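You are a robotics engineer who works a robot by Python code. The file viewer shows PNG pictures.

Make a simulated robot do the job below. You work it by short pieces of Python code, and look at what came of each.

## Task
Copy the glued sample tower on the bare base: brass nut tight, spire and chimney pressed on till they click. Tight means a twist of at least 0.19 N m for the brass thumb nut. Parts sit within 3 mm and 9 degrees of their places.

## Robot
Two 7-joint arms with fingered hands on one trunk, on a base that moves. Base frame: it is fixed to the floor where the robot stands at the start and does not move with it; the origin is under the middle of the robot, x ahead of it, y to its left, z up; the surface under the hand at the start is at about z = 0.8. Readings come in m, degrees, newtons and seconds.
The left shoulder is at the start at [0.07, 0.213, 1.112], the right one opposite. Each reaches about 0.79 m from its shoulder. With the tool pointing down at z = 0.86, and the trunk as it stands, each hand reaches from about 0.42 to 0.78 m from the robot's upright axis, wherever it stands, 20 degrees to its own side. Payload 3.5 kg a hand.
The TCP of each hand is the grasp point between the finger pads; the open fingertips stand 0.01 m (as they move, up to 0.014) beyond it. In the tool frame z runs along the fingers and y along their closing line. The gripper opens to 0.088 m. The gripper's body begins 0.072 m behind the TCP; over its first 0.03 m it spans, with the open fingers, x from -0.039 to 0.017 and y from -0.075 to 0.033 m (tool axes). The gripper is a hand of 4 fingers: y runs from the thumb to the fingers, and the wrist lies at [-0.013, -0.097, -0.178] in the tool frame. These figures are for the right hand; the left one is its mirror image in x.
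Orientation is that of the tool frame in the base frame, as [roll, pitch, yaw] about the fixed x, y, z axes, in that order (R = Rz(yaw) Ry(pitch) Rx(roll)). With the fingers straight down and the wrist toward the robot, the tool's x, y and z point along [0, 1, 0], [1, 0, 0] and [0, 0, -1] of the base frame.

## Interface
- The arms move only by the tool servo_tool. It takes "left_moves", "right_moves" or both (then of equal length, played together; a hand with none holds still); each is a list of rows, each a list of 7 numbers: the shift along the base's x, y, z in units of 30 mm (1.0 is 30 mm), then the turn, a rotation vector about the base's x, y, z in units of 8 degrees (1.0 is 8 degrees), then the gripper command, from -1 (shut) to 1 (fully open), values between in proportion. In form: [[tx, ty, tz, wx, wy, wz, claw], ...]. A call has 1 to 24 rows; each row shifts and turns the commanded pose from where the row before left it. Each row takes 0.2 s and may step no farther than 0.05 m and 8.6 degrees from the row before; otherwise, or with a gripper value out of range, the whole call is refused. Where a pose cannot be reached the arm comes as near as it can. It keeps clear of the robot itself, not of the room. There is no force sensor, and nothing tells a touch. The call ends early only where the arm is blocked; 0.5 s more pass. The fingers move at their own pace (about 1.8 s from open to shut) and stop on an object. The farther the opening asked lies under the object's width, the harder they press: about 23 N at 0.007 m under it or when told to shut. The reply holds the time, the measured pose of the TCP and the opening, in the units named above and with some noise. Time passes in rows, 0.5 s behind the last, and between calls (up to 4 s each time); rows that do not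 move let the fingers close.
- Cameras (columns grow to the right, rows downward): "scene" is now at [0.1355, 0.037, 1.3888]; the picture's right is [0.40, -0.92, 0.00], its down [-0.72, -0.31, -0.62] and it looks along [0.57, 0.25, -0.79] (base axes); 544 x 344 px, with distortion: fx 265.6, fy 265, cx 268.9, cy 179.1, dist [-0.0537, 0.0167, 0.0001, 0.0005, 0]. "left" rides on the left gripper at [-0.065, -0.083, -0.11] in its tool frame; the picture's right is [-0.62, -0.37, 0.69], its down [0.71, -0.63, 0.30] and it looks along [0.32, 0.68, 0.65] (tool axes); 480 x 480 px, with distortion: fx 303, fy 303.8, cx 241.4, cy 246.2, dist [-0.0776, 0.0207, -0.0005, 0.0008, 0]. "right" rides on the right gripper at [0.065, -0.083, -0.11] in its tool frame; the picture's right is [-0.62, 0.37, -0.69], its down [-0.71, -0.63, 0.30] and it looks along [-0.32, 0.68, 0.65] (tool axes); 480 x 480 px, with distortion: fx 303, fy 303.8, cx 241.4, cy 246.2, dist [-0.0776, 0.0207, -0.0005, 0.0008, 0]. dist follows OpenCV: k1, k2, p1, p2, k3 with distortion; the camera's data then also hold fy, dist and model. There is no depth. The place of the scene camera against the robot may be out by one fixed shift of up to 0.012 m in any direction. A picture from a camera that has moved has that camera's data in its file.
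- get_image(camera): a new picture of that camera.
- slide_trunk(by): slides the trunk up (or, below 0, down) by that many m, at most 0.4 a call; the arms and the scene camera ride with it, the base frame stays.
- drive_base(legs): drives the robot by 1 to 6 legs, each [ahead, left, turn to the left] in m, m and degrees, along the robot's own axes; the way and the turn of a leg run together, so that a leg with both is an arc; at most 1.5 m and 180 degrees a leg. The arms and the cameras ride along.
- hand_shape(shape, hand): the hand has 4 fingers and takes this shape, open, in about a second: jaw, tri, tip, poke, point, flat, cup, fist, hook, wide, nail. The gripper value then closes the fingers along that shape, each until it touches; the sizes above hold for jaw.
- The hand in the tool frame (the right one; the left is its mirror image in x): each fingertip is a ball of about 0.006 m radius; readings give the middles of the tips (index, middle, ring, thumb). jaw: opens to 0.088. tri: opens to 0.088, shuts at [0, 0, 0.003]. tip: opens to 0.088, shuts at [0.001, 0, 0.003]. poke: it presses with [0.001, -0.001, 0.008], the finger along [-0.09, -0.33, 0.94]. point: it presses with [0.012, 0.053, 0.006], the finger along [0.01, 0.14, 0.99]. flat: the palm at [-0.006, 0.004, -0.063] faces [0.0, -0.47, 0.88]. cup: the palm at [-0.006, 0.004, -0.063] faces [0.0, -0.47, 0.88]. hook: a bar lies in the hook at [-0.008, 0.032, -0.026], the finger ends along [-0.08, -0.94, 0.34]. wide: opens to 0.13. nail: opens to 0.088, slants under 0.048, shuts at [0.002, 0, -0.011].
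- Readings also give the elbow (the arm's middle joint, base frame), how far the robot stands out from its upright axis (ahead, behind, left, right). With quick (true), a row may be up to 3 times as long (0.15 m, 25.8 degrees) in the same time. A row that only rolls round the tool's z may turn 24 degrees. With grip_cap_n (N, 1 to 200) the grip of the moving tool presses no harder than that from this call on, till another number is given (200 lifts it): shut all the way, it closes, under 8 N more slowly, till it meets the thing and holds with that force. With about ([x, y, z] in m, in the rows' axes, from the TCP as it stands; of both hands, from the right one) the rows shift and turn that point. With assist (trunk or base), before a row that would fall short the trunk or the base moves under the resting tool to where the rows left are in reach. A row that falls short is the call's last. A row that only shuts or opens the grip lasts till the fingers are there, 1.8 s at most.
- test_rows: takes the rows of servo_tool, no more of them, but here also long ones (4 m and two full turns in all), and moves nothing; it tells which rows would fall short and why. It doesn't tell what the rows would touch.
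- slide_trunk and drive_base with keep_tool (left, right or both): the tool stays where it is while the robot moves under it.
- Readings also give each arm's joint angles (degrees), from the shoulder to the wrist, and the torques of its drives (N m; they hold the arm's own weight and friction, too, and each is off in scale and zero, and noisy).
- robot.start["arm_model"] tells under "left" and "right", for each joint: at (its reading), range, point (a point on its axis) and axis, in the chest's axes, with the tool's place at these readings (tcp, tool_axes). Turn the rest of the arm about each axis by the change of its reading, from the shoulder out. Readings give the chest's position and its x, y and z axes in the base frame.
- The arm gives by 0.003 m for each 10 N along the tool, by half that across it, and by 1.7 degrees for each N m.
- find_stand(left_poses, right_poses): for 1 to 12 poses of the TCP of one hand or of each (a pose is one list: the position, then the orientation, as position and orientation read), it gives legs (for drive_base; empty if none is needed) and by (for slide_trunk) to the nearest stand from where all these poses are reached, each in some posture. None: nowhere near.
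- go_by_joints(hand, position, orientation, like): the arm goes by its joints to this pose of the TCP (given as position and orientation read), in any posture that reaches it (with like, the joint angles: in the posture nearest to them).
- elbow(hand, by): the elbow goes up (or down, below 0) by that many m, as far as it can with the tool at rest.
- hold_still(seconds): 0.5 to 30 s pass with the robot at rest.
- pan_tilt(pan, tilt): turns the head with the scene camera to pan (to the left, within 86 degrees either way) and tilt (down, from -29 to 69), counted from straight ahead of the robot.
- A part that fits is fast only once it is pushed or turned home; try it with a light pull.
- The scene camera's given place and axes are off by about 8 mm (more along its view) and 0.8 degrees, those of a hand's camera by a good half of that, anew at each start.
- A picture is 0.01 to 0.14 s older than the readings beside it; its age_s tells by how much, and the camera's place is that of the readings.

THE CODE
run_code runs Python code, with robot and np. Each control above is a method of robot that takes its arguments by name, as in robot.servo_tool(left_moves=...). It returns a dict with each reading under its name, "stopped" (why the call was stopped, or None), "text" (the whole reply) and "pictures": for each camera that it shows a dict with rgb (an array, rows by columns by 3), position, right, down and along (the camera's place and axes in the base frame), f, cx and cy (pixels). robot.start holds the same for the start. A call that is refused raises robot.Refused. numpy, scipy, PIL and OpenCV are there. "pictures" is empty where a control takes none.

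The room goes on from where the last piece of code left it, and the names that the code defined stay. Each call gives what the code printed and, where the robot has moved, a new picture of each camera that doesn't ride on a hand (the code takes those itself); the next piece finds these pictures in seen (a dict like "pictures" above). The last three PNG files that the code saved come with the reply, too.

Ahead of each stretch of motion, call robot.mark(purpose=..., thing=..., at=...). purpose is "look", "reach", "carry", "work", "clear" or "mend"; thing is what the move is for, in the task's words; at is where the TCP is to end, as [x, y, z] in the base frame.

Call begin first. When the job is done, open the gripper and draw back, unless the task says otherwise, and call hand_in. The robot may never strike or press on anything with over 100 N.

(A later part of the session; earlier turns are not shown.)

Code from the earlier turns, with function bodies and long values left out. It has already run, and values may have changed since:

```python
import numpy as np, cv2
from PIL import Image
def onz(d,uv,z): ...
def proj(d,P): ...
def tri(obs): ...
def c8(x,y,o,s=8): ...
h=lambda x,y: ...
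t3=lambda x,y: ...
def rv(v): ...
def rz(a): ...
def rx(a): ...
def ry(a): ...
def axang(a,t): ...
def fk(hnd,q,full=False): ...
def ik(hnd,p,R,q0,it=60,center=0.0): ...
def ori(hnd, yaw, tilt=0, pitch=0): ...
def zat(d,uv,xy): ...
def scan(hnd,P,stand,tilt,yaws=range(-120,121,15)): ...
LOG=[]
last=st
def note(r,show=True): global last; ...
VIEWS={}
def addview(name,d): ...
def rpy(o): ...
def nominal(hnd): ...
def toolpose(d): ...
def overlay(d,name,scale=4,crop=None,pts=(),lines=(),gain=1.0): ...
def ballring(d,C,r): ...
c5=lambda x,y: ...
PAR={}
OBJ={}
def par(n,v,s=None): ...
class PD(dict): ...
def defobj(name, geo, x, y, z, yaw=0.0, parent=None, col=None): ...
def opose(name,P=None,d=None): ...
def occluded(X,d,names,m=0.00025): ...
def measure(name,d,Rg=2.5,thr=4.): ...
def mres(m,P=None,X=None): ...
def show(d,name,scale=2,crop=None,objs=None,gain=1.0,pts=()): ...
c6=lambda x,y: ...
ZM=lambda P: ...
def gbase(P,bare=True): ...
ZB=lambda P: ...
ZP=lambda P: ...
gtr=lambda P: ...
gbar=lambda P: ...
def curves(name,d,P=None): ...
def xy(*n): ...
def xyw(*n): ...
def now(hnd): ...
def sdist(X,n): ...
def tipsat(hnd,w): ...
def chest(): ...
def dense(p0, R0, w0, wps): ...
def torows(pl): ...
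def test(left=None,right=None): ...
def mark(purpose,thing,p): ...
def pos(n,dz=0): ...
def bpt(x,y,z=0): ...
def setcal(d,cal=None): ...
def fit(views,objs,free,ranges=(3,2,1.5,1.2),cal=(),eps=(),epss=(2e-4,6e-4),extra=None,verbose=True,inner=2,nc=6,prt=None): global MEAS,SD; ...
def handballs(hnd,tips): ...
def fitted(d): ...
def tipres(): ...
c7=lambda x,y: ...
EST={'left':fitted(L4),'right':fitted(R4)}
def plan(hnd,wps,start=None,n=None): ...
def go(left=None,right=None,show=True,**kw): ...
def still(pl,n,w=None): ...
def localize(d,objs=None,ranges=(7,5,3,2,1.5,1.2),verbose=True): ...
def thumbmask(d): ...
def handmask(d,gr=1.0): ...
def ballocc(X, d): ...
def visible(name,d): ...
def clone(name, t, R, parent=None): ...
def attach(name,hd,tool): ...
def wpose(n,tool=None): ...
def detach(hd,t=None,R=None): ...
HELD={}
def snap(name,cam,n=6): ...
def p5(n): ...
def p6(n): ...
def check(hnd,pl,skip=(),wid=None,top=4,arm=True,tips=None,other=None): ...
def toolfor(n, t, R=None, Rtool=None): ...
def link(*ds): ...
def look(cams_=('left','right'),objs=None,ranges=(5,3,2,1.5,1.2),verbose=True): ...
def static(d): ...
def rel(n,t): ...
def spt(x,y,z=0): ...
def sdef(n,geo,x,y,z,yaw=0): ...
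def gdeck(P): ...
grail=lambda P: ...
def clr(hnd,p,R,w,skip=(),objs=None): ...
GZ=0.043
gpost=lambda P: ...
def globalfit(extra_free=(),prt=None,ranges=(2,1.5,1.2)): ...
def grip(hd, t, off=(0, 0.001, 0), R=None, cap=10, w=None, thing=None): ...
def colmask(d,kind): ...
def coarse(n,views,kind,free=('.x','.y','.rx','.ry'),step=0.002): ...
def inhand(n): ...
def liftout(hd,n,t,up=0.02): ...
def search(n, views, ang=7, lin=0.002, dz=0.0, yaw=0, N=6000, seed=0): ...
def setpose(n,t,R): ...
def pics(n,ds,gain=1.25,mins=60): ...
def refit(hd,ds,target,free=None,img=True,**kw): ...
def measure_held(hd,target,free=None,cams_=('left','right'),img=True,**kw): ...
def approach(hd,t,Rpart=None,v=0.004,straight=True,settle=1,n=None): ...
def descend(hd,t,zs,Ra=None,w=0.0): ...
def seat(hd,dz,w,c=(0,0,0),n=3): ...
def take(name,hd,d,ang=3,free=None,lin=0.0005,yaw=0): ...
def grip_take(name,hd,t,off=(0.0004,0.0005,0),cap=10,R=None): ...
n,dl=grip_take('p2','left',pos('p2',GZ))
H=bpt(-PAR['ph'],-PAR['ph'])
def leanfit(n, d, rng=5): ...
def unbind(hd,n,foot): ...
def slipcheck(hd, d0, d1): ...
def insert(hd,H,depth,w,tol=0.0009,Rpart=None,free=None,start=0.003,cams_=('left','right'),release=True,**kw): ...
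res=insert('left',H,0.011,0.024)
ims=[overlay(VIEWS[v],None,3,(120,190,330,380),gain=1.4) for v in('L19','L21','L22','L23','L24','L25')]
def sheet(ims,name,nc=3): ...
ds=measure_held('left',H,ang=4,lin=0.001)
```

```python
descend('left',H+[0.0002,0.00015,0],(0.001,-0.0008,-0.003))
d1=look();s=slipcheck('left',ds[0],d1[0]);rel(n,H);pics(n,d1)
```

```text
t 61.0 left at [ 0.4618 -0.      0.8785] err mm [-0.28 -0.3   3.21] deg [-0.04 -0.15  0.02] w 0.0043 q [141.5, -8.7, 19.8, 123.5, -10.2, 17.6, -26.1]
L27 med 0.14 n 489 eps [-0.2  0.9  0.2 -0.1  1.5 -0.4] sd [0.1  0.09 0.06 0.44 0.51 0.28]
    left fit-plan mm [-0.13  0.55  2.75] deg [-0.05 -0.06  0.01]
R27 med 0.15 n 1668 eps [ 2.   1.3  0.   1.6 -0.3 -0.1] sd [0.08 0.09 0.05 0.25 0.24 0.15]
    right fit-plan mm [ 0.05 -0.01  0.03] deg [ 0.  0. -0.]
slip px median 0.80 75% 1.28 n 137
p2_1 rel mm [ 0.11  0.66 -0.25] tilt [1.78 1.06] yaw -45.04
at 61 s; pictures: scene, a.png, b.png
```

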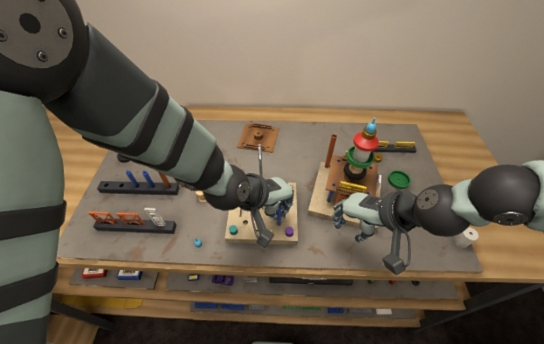

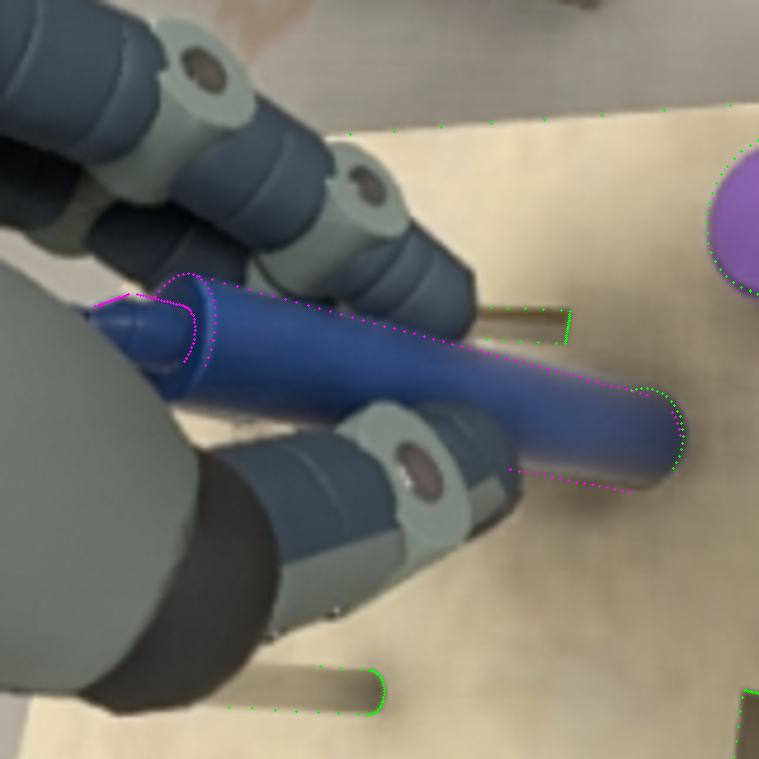

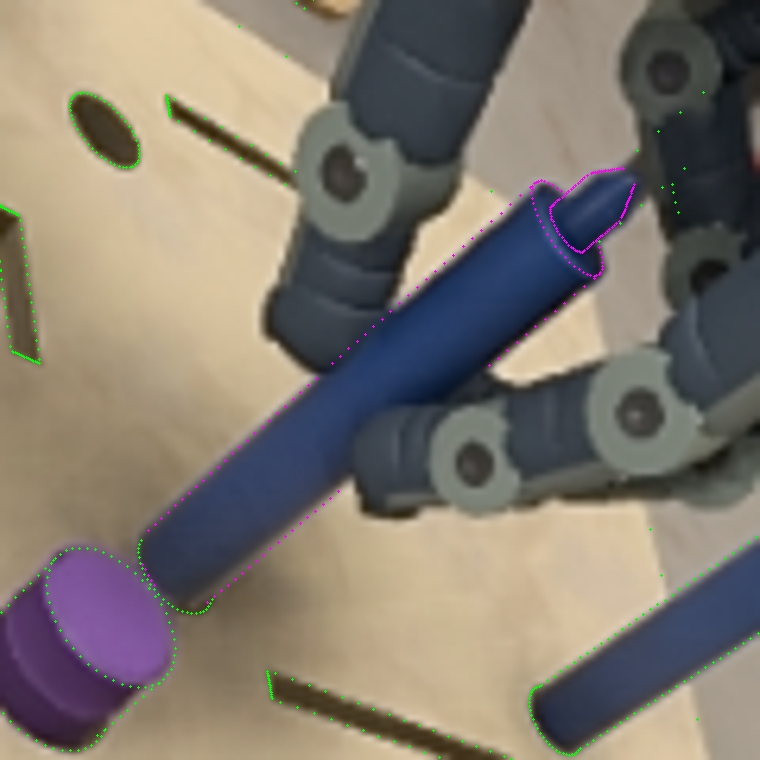

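```python
t,R=opose(n);setpose(n,t+[0,0,-0.0004],R)
refit('left',d1,H,ang=4,lin=0.001)
for r in LOG[-8:]: print(r['clock'],r['left_joint torques'],r['left_grip_width'])
sheet([overlay(d1[0],None,10,(255,280,315,340),gain=1.2),overlay(d1[1],None,14,(175,110,218,153),gain=1.2)],'c.png',2)
```

```text
med|r| L27:0.37/159 R27:0.20/228
p2_1.x=-0.06(0.06)  p2_1.y=-0.18(0.08)  p2_1.z=0.04(0.06)  p2_1.rx=0.02(0.09)  p2_1.ry=-0.07(0.07)
p2_1 origin in hand [-3.4  -1.03 42.16] axis at tips [-0.82  0.51] lean [3.77 2.24]
p2_1 rel mm [-1.09  0.02  0.26] tilt [3.22 1.63] yaw -45.06
[[-0.0074, 0.0076, 0.0029], [0.007, 0.0041, 0.0028], [0.0208, -0.003, -0.0547], [-0.0006, -0.01, 0.0016]]
55.9 [15.48, 4.57, 0.46, -2.22, -0.23, 0.26, -0.02] 0.0051
56.8 [16.28, 3.4, 0.82, -1.85, -0.17, 0.42, -0.02] 0.0051
57.5 [15.06, 4.08, 0.58, -2.23, -0.32, 0.29, -0.04] 0.0044
58.0 [15.8, 3.27, 0.71, -2.03, -0.26, 0.34, -0.02] 0.0044
58.5 [15.9, 3.43, 0.72, -2.03, -0.26, 0.35, -0.01] 0.0044
59.0 [15.63, 3.78, 0.77, -2.05, -0.25, 0.34, 0.0] 0.0044
60.3 [16.4, 4.13, 0.86, -1.89, -0.25, 0.26, 0.02] 0.0041
61.0 [13.1, 2.2, 0.45, -1.49, -0.19, 0.06, -0.05] 0.0043
at 61 s; pictures: a.png, b.png, c.png
```

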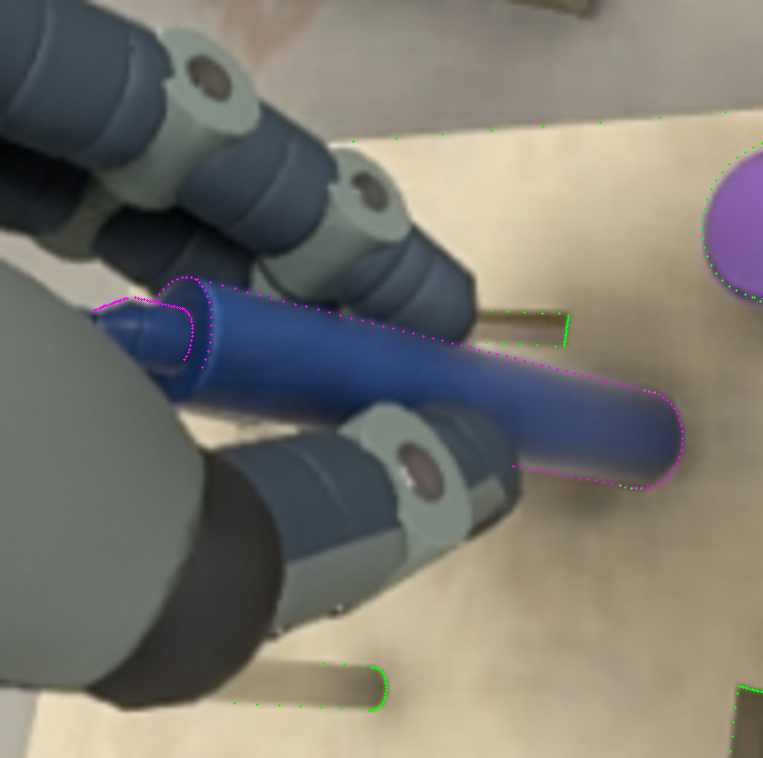

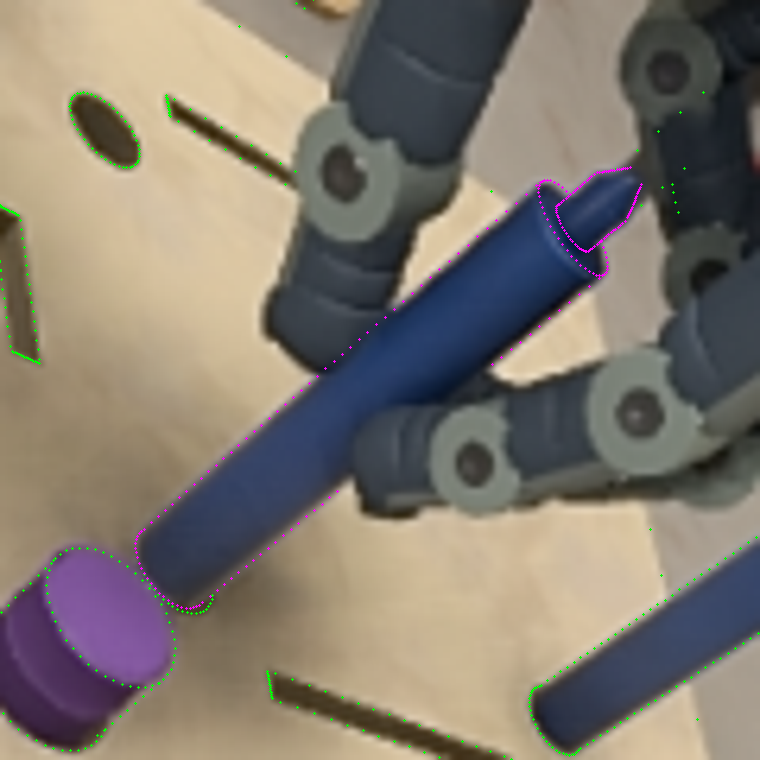

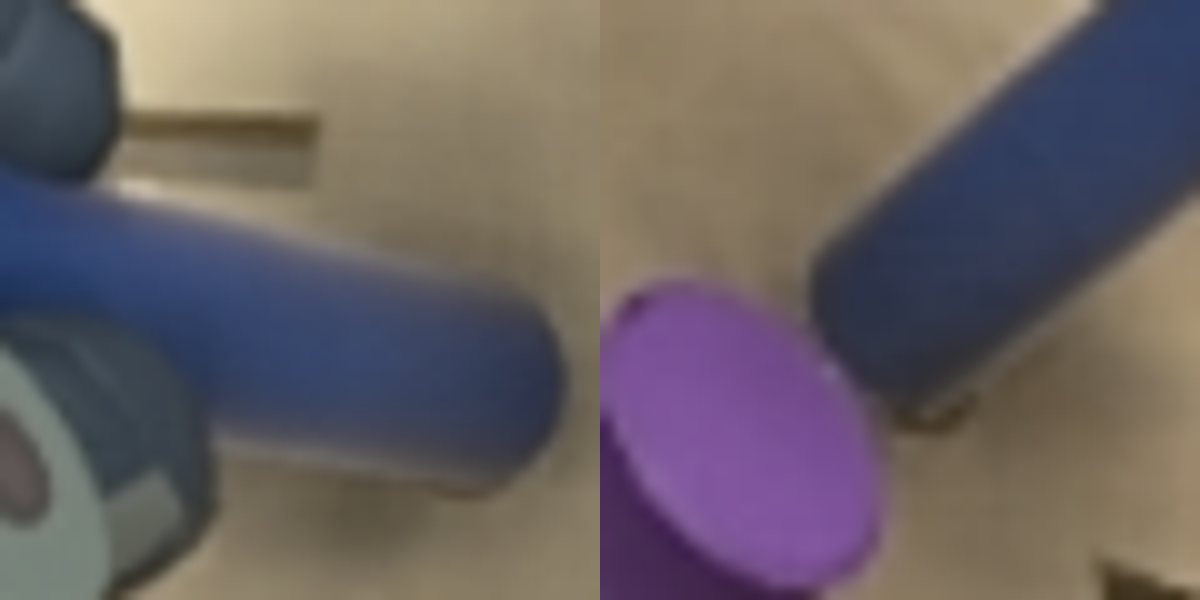

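```python
def nudge(hd,steps,w=0.0,**kw):
    p,R=EST[hd];pl=[(p,R,w)]
    for s in steps: p=p+np.array(s)*1e-3;pl.append((p,R,w))
    return go(**{hd:pl},**kw)
mark('mend','second blue post',EST['left'][0]+[0.001,0,-0.003])
z0=EST['left'][0][2]
nudge('left',[(0.2,0,2.3),(0.6,0,0),(0.7,0,0),(0,0,0),(0,0,-1.2),(-0.3,-0.2,-1.4)])
d1=look();rel(n,H);pics(n,d1);print(last['left_joint torques'],last['left_fingertips'])
```

```text
t 62.6 left at [0.4624 0.001  0.8749] err mm [-0.73  0.33 -2.85] deg [ 0.04 -0.03 -0.04] w 0.0043 q [141.0, -8.8, 19.7, 123.3, -10.2, 17.8, -26.3]
L28 med 0.13 n 463 eps [-0.8 -0.2  0.1 -0.7  1.  -0.8] sd [0.09 0.09 0.06 0.43 0.5  0.28]
    left fit-plan mm [-0.27  0.3  -2.46] deg [0.04 0.04 0.  ]
R28 med 0.15 n 1642 eps [ 2.1  1.2 -0.1  1.6 -0.  -0.2] sd [0.08 0.09 0.05 0.25 0.24 0.15]
    right fit-plan mm [ 0.04  0.02 -0.03] deg [-0.01  0.   -0.  ]
p2_1 rel mm [-0.2   0.16 -2.5 ] tilt [3.26 1.59] yaw -45.06
[15.39, 3.03, 0.84, -1.79, -0.24, 0.38, -0.01] [[-0.0074, 0.0076, 0.0029], [0.0069, 0.0045, 0.0036], [0.0208, -0.003, -0.0547], [-0.0006, -0.01, 0.0016]]
at 63 s; pictures: scene, a.png, b.png
```

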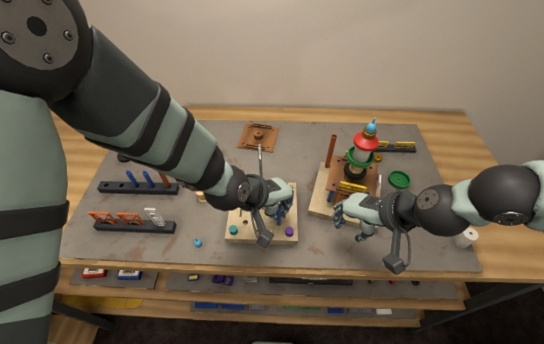

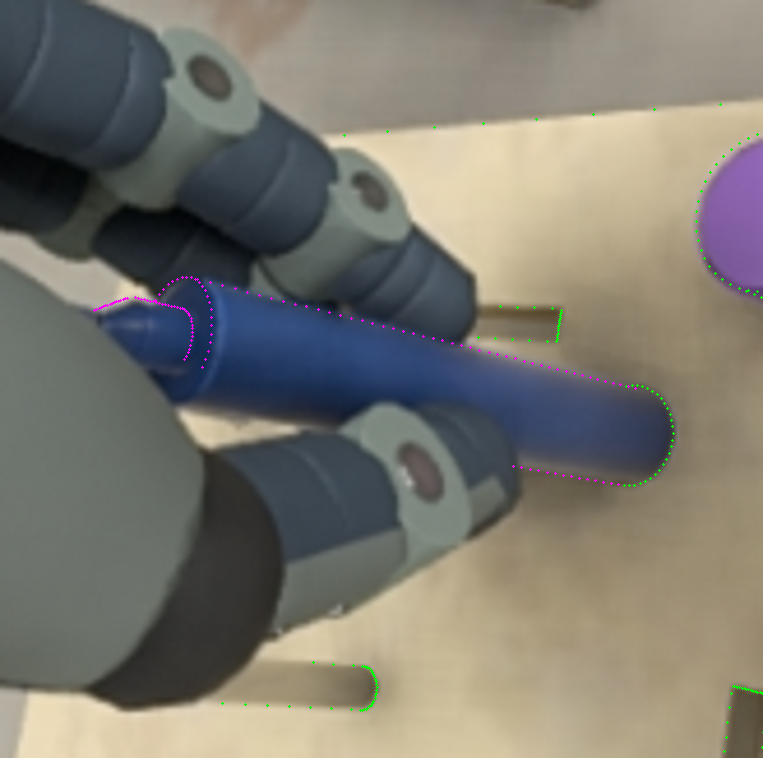

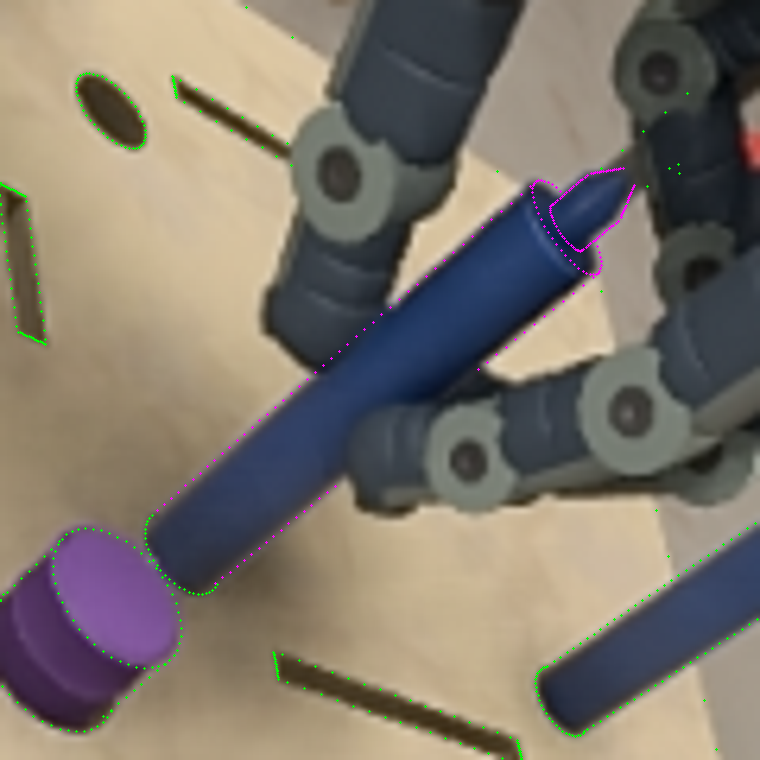

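```python
mark('carry','second blue post',EST['left'][0]+[-0.002,-0.001,-0.009])
seat('left',0.009,0.024,c=(-0.0019,-0.0011,0),n=4)
detach('left',H+[0,0,-0.011],np.eye(3))
OFF=np.array([0.0015,0.0,0])
def fetch_post(name,wps,thing):
    g=pos(name,GZ)-ori('left',0)@OFF
    pl=plan('left',wps+[dict(p=g+[0,0,0.085],R=ori('left',0),r=0.025),dict(p=g+[0,0,0.045],v=0.025,r=0.002),dict(p=g,w=0.026,v=0.015)])
    check('left',pl,top=6);return pl,g
e=EST['left'][0]
pl,g=fetch_post('p3',[dict(p=e+[0,0,0.03],v=0.018,r=0.002),dict(p=e+[-0.005,0,0.07],v=0.03,r=0.02),dict(p=[0.43,0.06,0.95],r=0.03,w=0.03),dict(p=[0.47,0.25,0.97],R=ori('left',-20),r=0.06)],'third')
mark('reach','third blue post',g)
go(still(pl,1))
dl,dr=look()
p,R=EST['left'];print('post in tool',R.T@(pos('p3',GZ)-p)*1e3)
show(dl,'a.png',3,(150,150,480,400),gain=1.2);show(dr,'b.png',3,(100,0,350,230),gain=1.2)
```

```text
t 64.9 left at [ 0.4614 -0.0021  0.8666] err mm [ 0.42 -1.92  0.35] deg [ 0.05 -0.16 -0.06] w 0.0233 q [139.5, -9.4, 19.7, 123.0, -10.1, 19.0, -26.3]
left rows 19 margin 4 err 0.0000 [('p2_2', 7.6, 0, 21), ('rod', 7.8, 3, 33), ('p3', 8.5, 18, 10), ('rack1', 18.6, 18, 32), ('purple_2', 23.6, 0, 21), ('base', 25.0, 0, 32)]
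t 69.3 left at [0.555  0.3655 0.8598] err mm [-1.03 -0.08  1.33] deg [-0.11 -0.17 -0.1 ] w 0.0262 q [137.9, 27.8, -13.0, 106.5, -8.1, 7.0, -30.6]
L29 med 0.22 n 711 eps [ 0.3  1.   0.9  2.2 -0.6 -0.2] sd [0.03 0.04 0.03 0.24 0.25 0.21]
    left fit-plan mm [-0.84  0.63  0.36] deg [-0.14 -0.28 -0.17]
R29 med 0.15 n 2208 eps [ 1.   1.6  0.5 -2.3 -0.2 -1. ] sd [0.07 0.07 0.05 0.2  0.2  0.14]
    right fit-plan mm [-0.11  1.11  0.19] deg [-0.08  0.01 -0.03]
post in tool [0.8709 0.8371 0.3625]
at 69 s; pictures: scene, a.png, b.png
```

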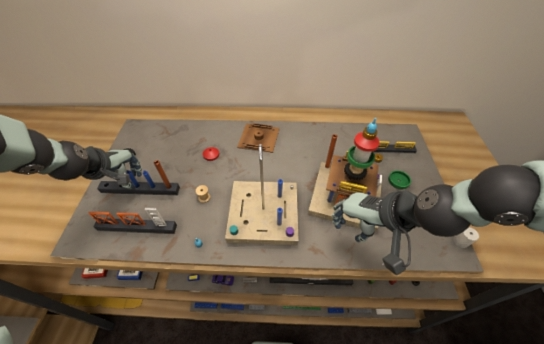

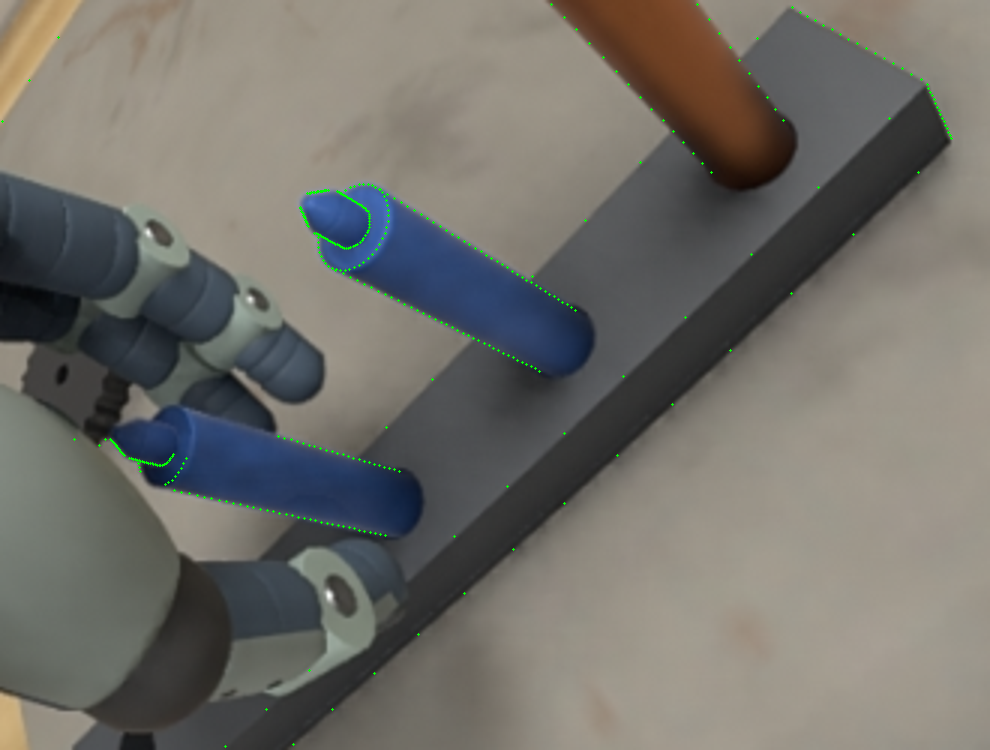

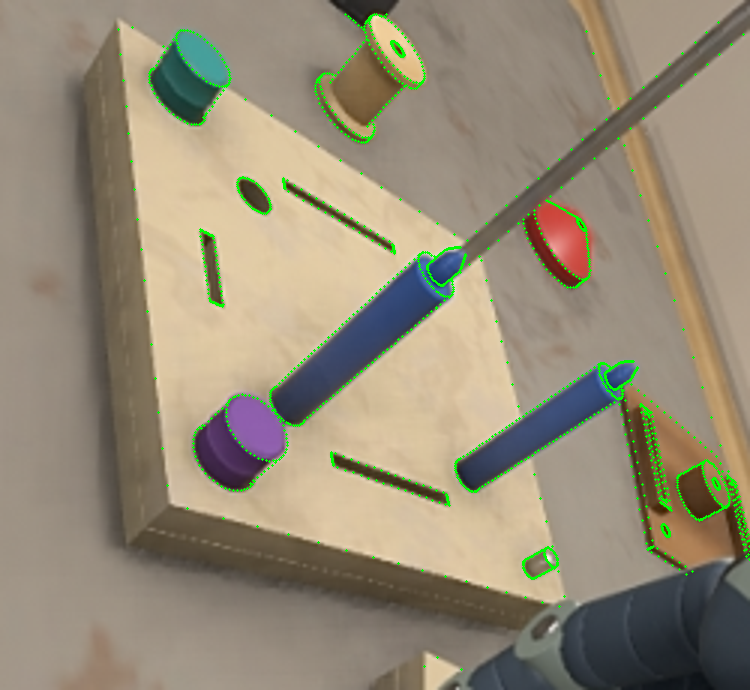

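```python
def safe(hnd,pl,lim=5.0,**kw):
    import io,contextlib
    f=io.StringIO()
    with contextlib.redirect_stdout(f): check(hnd,pl,**kw)
    s=f.getvalue();print(s,end='');L=eval(s[s.index('['):]);assert L[0][1]>=lim,'too close';assert float(s.split('err ')[1].split()[0])<0.003,'reach'
n,dl=grip_take('p3','left',pos('p3',GZ),off=(0.0018,0,0))
H=bpt(PAR['ph'],PAR['ph']);a,Ra=toolfor(n,H+[0,0,0.007],Rtool=ori('left',-55));e=EST['left'][0]
pl=plan('left',[dict(p=e+[0,0,0.02],v=0.012,r=0.002),dict(p=e+[0,0,0.05],v=0.03,r=0.02),dict(p=[0.635,0.33,0.93],R=ori('left',-10),r=0.04),dict(p=[0.62,0.16,0.925],R=ori('left',-45),r=0.05),dict(p=a+[0.008,0.008,0.025],R=Ra,r=0.02,v=0.03),dict(p=a,v=0.012)])
safe('left',pl,top=6,skip=('rack1',))
mark('carry','third blue post',a)
go(still(pl,1))
ds=measure_held('left',H,cams_=('left','right','scene'))
```

```text
t 71.9 left at [0.5565 0.3637 0.8593] err mm [ 0.5  -1.61  0.76] deg [0.08 0.19 0.13] w 0.0016 q [137.6, 27.7, -12.7, 106.4, -8.0, 7.1, -30.3]
[[-0.0064, 0.0028, 0.004], [0.0072, 0.0071, 0.0031], [0.02, -0.0054, -0.0542], [-0.0004, -0.011, 0.0023]]
L30 med 0.17 n 560 eps [-0.4  1.9  0.5  1.8  2.  -1.3] sd [0.04 0.04 0.04 0.24 0.27 0.21]
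    left fit-plan mm [-0.11 -0.23  0.01] deg [-0.08  0.19  0.07]
p3_1 origin in hand [ 2.17 -0.04 42.82] axis at tips [2.04 0.08] lean [-0.19  0.17]
left rows 16 margin 26 err 0.0000 [('base', 7.0, 15, 'part'), ('mat', 14.8, 1, 'part'), ('p4', 21.4, 2, 21), ('rod', 29.2, 15, 44), ('chim', 42.8, 6, 4), ('p1_2', 43.5, 15, 15)]
t 76.2 left at [0.5349 0.0732 0.8842] err mm [ 0.54 -0.83 -1.24] deg [ 0.01 -0.13  0.3 ] w 0.0021 q [134.7, 3.9, 7.5, 107.6, -21.4, -3.8, -47.8]
L31 med 0.20 n 900 eps [-1.   0.6 -0.4 -0.7  2.3 -0.7] sd [0.06 0.04 0.03 0.24 0.32 0.2 ]
    left fit-plan mm [ 0.87 -0.02 -0.76] deg [0.04 0.01 0.31]
R31 med 0.16 n 2127 eps [ 1.2 -0.3 -0.  -0.9 -0.1 -1.2] sd [0.07 0.07 0.05 0.21 0.21 0.14]
    right fit-plan mm [-0.01 -0.85 -0.1 ] deg [ 0.06 -0.01  0.01]
S31 med 0.22 n 3686 eps [ 0.  -0.2 -0.2 -0.4 -0.1 -0.3] sd [0.25 0.37 0.17 0.54 0.36 0.21]
med|r| L31:0.31/104 R31:0.12/105 S31:0.34/190
p3_1.x=-0.40(0.10)  p3_1.y=-0.31(0.12)  p3_1.z=0.06(0.14)  p3_1.rx=-0.36(0.14)  p3_1.ry=0.32(0.13)
p3_1 origin in hand [ 3.49  0.39 42.72] axis at tips [ 3.1  -0.56] lean [-0.57 -1.37]
p3_1 rel mm [2.19 0.43 6.34] tilt [-1.19  1.  ] yaw -54.60
[[-0.0064, 0.0028, 0.004], [0.0084, 0.0069, 0.0025], [0.0201, -0.0023, -0.055], [-0.0004, -0.011, 0.0023]]
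at 76 s; pictures: scene, a.png, b.png, c.png
```

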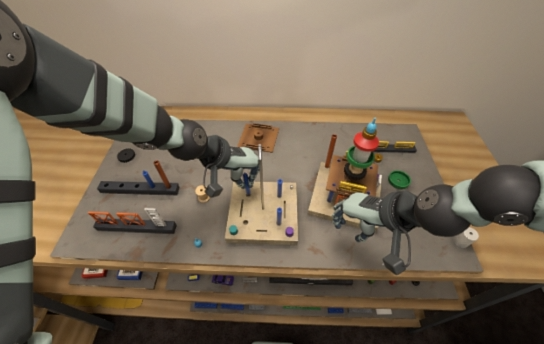

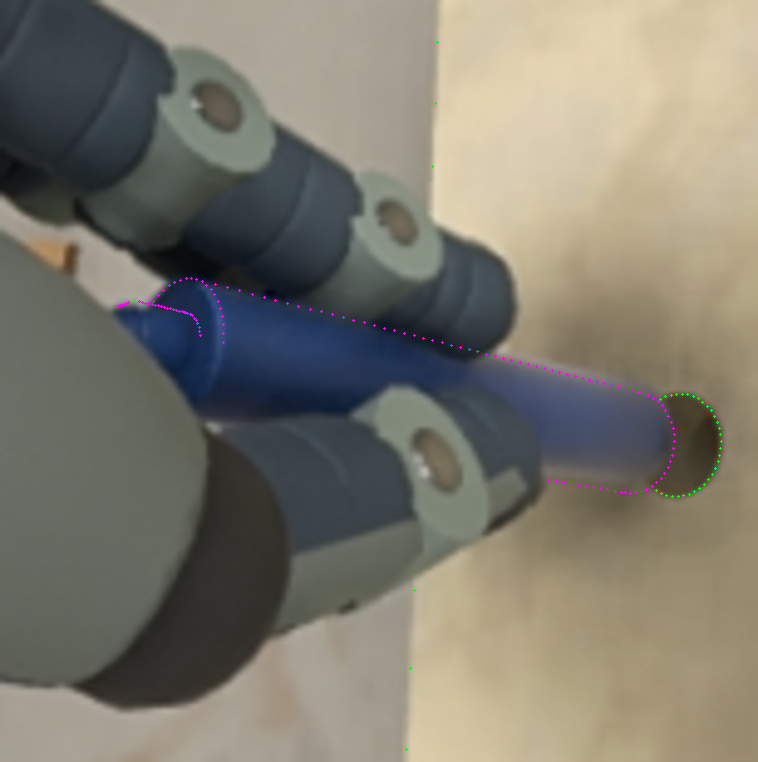

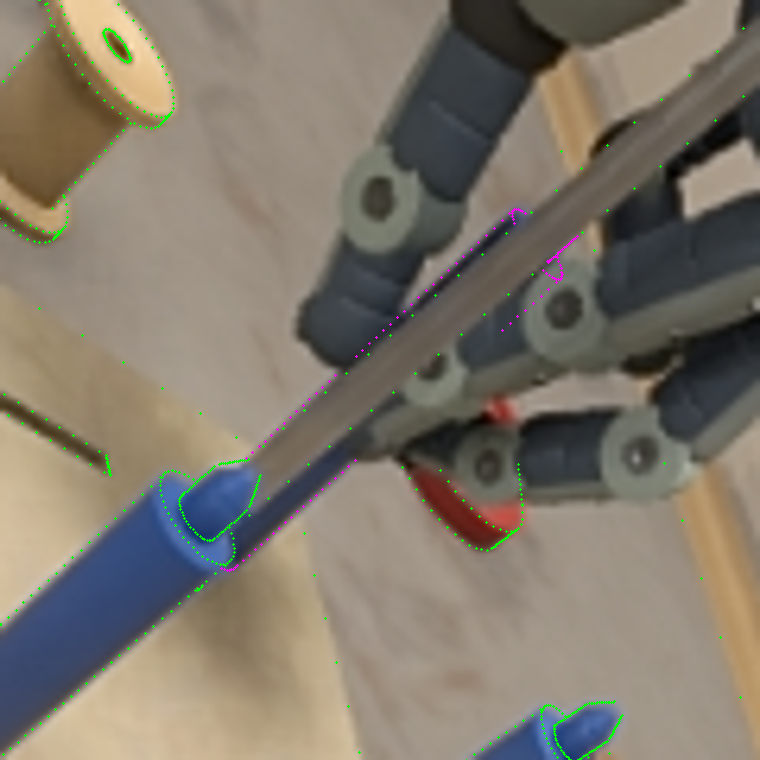

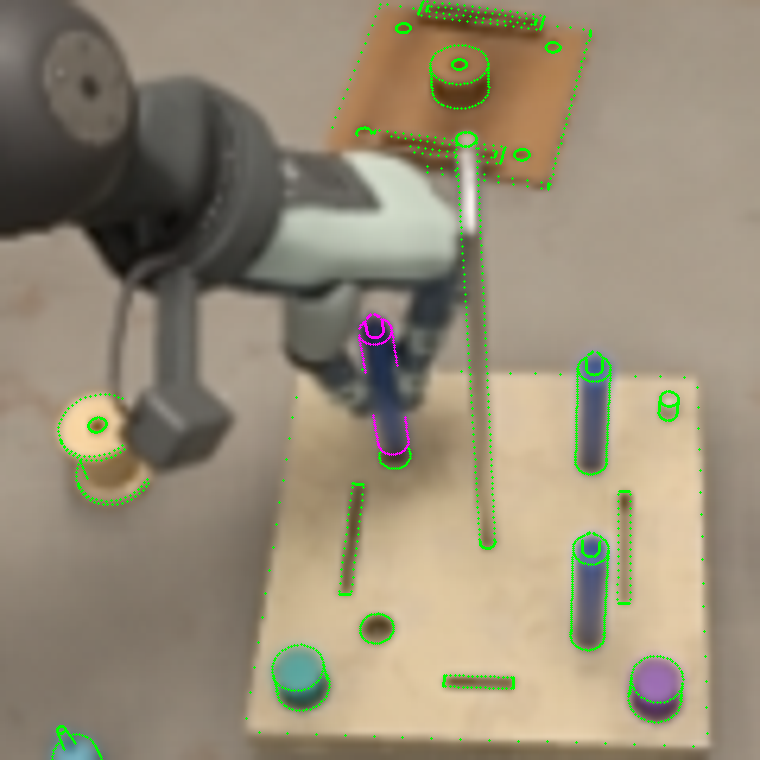

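```python
def entered(hd,H,ds,cams_,start=0.0025):
    n=HELD[hd];own=cams_.index(hd);r=wpose(n)[0]-H;z0=min(r[2],0.003);descend(hd,H,(max(0.0012,z0*0.5),0.0007,-0.0007,-start));d1=look(cams_);s=slipcheck(hd,ds[own],d1[own]);pics(n,d1);r=rel(n,H)
    print('torques',last[hd+'_joint torques']);return d1,(r[2]<-start+0.0011 and s<1.6)
def align(hd,H,cams_,Rpart=None,free=None,tol=0.0011,hover=0.002,**kw):
    n=HELD[hd]
    for k in range(2):
        approach(hd,H+[0,0,hover],Rpart if k==0 else None,straight=(k==0),n=None if k==0 else 2);ds=measure_held(hd,H,free,cams_,**dict(dict(ang=3,lin=0.001),**kw));r=wpose(n)[0]-H
        if np.hypot(*r[:2])<tol: return ds,True
    return ds,False
C3=('left','right','scene')
ds,ok=align('left',H,C3)
if ok: d1,ok=entered('left',H,ds,C3)
print(ok)
```

```text
t 77.1 left at [0.5344 0.0724 0.8804] err mm [ 0.49 -0.35  0.07] deg [ 0.15  0.08 -0.2 ] w 0.002 q [134.3, 2.8, 7.8, 106.5, -20.5, -5.3, -46.7]
L32 med 0.20 n 941 eps [ 0.4  0.8 -0.2 -0.8  1.   0.8] sd [0.06 0.04 0.03 0.22 0.3  0.2 ]
    left fit-plan mm [ 0.11  0.53 -0.42] deg [ 0.22  0.12 -0.22]
R32 med 0.17 n 2105 eps [ 1.2 -0.4 -0.  -1.  -0.1 -1.2] sd [0.07 0.07 0.05 0.21 0.22 0.14]
    right fit-plan mm [ 0.01 -0.01 -0.07] deg [-0.  0.  0.]
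S32 med 0.22 n 3744 eps [-0.  -0.2 -0.1 -0.5 -0.1 -0.3] sd [0.25 0.37 0.17 0.55 0.36 0.21]
med|r| L32:0.26/121 R32:0.33/113 S32:0.39/201
p3_1.x=0.35(0.09)  p3_1.y=-0.48(0.09)  p3_1.z=0.18(0.11)  p3_1.rx=-0.09(0.10)  p3_1.ry=-0.37(0.10)
p3_1 origin in hand [ 1.98  0.08 42.61] axis at tips [ 2.67 -0.38] lean [ 1.01 -0.66]
p3_1 rel mm [-1.39  0.08  1.72] tilt [1.82 0.1 ] yaw -54.82
[[-0.0064, 0.0028, 0.004], [0.0084, 0.0069, 0.0025], [0.0201, -0.0023, -0.055], [-0.0004, -0.011, 0.0023]]
t 77.9 left at [0.5342 0.0711 0.8801] err mm [-1.26 -2.18 -0.08] deg [-0.   -0.   -0.02] w 0.0017 q [134.2, 2.8, 7.9, 106.3, -20.5, -5.5, -46.5]
L33 med 0.21 n 919 eps [-0.8  2.3 -0.5  0.1  0.2 -1. ] sd [0.06 0.04 0.03 0.23 0.31 0.2 ]
    left fit-plan mm [-0.51  0.14  0.08] deg [-0.04  0.03  0.01]
R33 med 0.17 n 2094 eps [ 1.1 -0.4  0.  -0.9 -0.  -1.2] sd [0.07 0.07 0.05 0.21 0.21 0.14]
    right fit-plan mm [0.01 0.06 0.01] deg [ 0.   -0.01  0.  ]
S33 med 0.22 n 3781 eps [-0.  -0.2 -0.1 -0.4 -0.1 -0.2] sd [0.25 0.38 0.17 0.55 0.36 0.21]
med|r| L33:0.26/116 R33:0.35/88 S33:0.42/214
p3_1.x=0.13(0.09)  p3_1.y=0.22(0.10)  p3_1.z=-0.53(0.14)  p3_1.rx=-0.16(0.13)  p3_1.ry=0.24(0.13)
p3_1 origin in hand [ 1.41 -0.75 43.18] axis at tips [3.28 0.05] lean [2.65 1.14]
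p3_1 rel mm [-1.48  0.47  1.54] tilt [ 4.22 -0.38] yaw -54.88
[[-0.0064, 0.0028, 0.004], [0.0082, 0.0076, 0.0039], [0.0201, -0.0023, -0.055], [0.0011, -0.0101, 0.0015]]
False
at 78 s; pictures: scene, a.png, b.png, c.png
```

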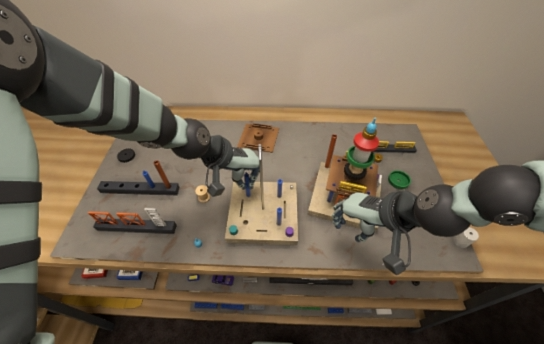

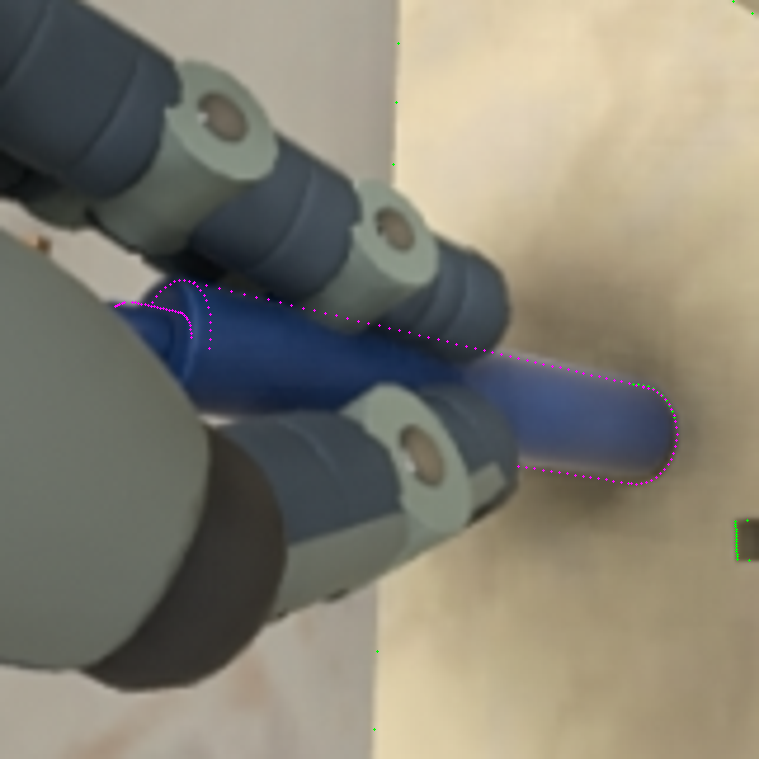

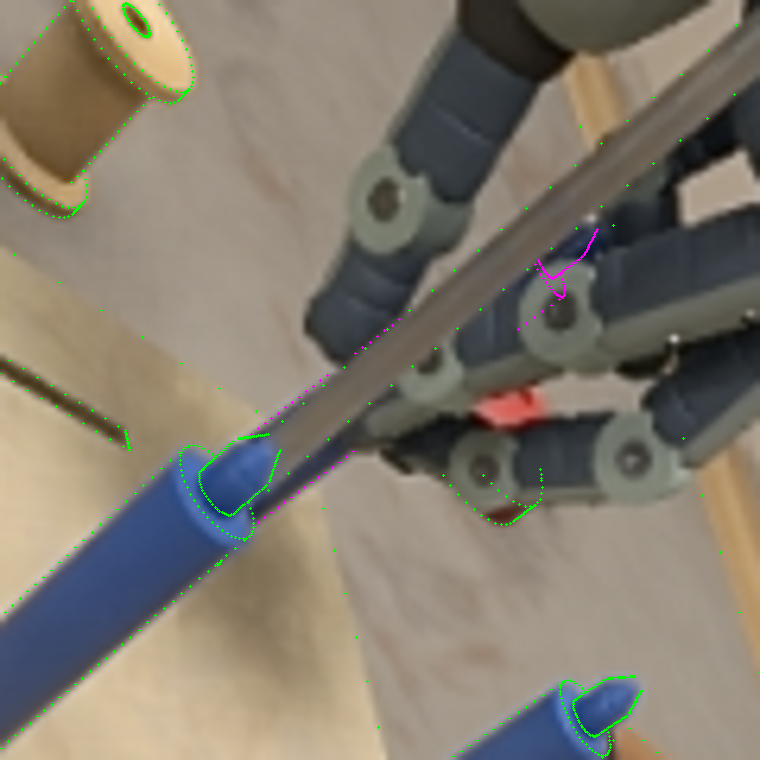

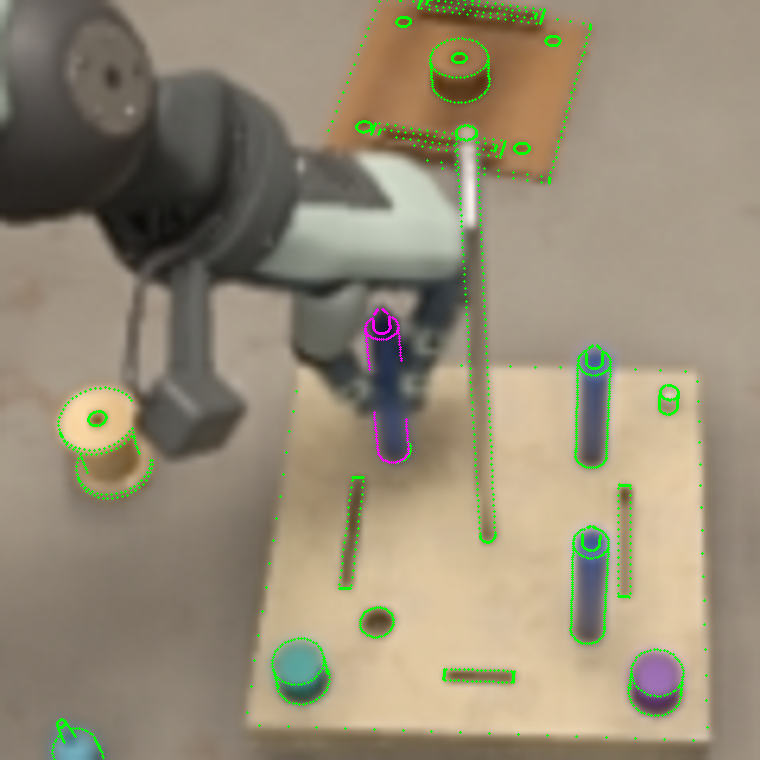

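```python
nudge('left',[(0.5,-0.3,-1.3),(0.4,-0.15,-0.8),(0.6,0,0),(0.6,0,0),(0,0,-0.8),(-0.3,0,-1.3)])
d1=look(C3);s=slipcheck('left',ds[0],d1[0]);rel(n,H);pics(n,d1);print(last['left_joint torques'],last['left_fingertips'])
```

```text
t 79.6 left at [0.5386 0.0706 0.8767] err mm [ 1.92 -2.39  0.63] deg [ 0.   -0.19 -0.04] w 0.0023 q [133.6, 2.6, 7.9, 105.8, -20.5, -5.2, -46.6]
L34 med 0.20 n 898 eps [ 0.8  0.1 -2.9  0.1  0.6 -0.9] sd [0.06 0.04 0.03 0.22 0.3  0.2 ]
    left fit-plan mm [-0.58 -1.25  1.97] deg [-0.03 -0.14 -0.02]
R34 med 0.16 n 2082 eps [ 1.2 -0.4 -0.1 -0.9 -0.3 -1.4] sd [0.07 0.07 0.05 0.21 0.22 0.14]
    right fit-plan mm [-0.24 -0.01  0.19] deg [ 0.   -0.01  0.01]
S34 med 0.23 n 3784 eps [-0.  -0.3 -0.2 -0.4 -0.2 -0.4] sd [0.25 0.38 0.17 0.55 0.36 0.21]
slip px median 0.08 75% 0.18 n 97
p3_1 rel mm [-0.15 -1.25 -0.7 ] tilt [ 4.08 -0.36] yaw -54.90
[17.33, 0.37, 0.96, -2.06, -0.27, 0.12, -0.03] [[-0.0064, 0.0028, 0.004], [0.0084, 0.0083, 0.0033], [0.0201, -0.0023, -0.055], [-0.0001, -0.0098, 0.0022]]
at 80 s; pictures: scene, a.png, b.png, c.png
```

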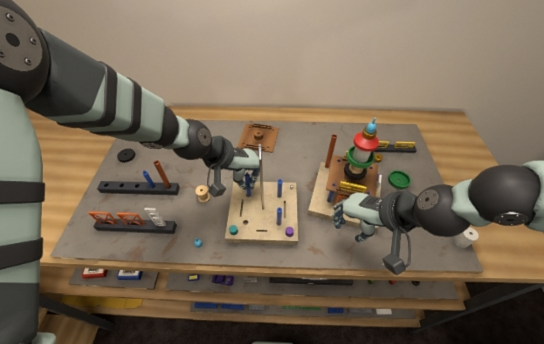

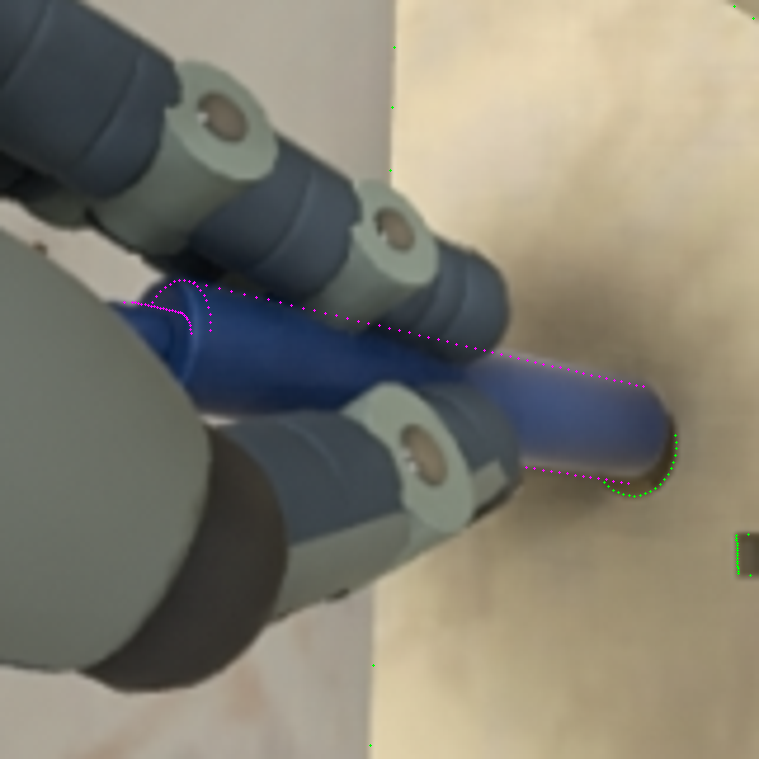

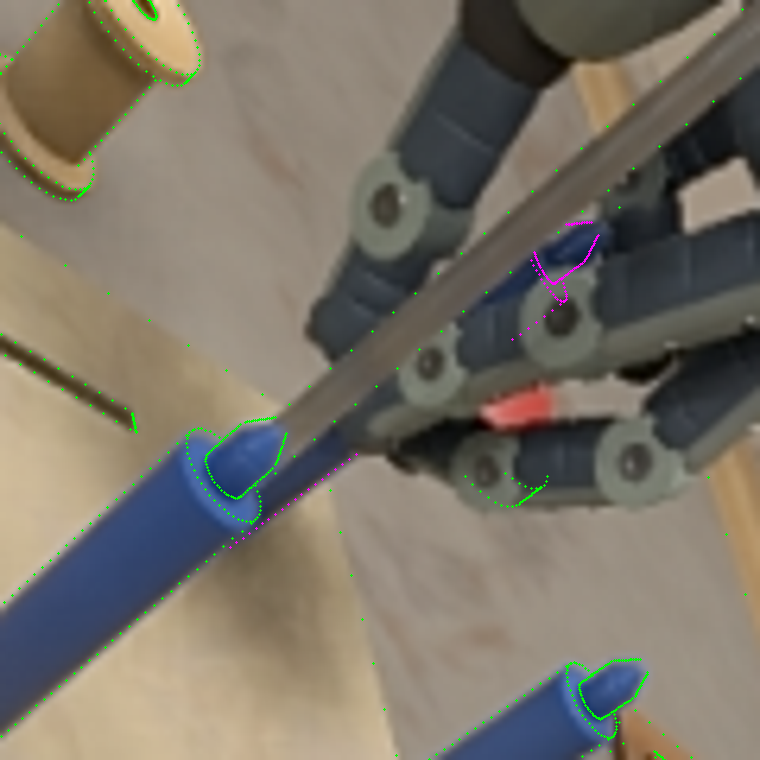

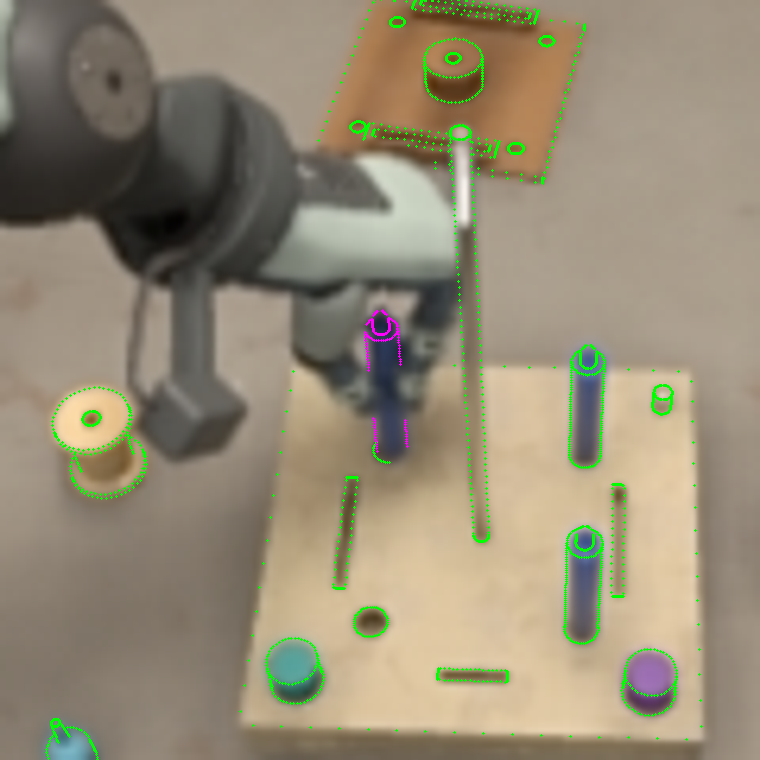

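```python
def footfit(hd,ds,H,z=0.0002,free=('.x','.y','.rx','.ry'),ranges=(4,3,2,1.5,1.2)):
    n=HELD[hd];t,R=wpose(n);d0=[d for d in ds if d['cam']==hd][0]
    t=np.array([t[0],t[1],H[2]+z]);m=clone(n,t,np.eye(3));o=OBJ[m]
    yaw=np.arctan2(R[1,0],R[0,0]);PAR[m+'.yaw']=yaw;PAR[m+'.rx']=-R[1,2];PAR[m+'.ry']=R[0,2]
    sv=[d['objs'] for d in ds];d0['inhand']=(m,)
    for d in ds: d['objs']=[x for x in d['objs'] if x!=n]+[m]
    ZB_=OBJ['base']['zf'];OBJ['base']['zf']=ZB_
    fit(ds,[m],[m+k for k in free],ranges=ranges);r=rel(m,H);t,R=opose(m)
    for d,s in zip(ds,sv): d['objs']=s
    p,Rt=EST[hd];setpose(n,Rt.T@(t-p),Rt.T@R);OBJ.pop(m);inhand(n);pics(n,ds);return r
r=footfit('left',d1,H,z=0.0005)
```

```text
med|r| L34:0.36/111 R34:0.34/129 S34:0.24/204
p3_2.x=-0.45(0.13)  p3_2.y=-0.07(0.09)  p3_2.rx=0.36(0.10)  p3_2.ry=5.37(0.15)
p3_2 rel mm [-0.6  -1.32  0.5 ] tilt [ 5.37 -0.36] yaw -55.02
p3_1 origin in hand [ 0.99 -0.98 41.99] axis at tips [3.52 0.31] lean [3.7  1.89]
at 80 s; pictures: a.png, b.png, c.png
```

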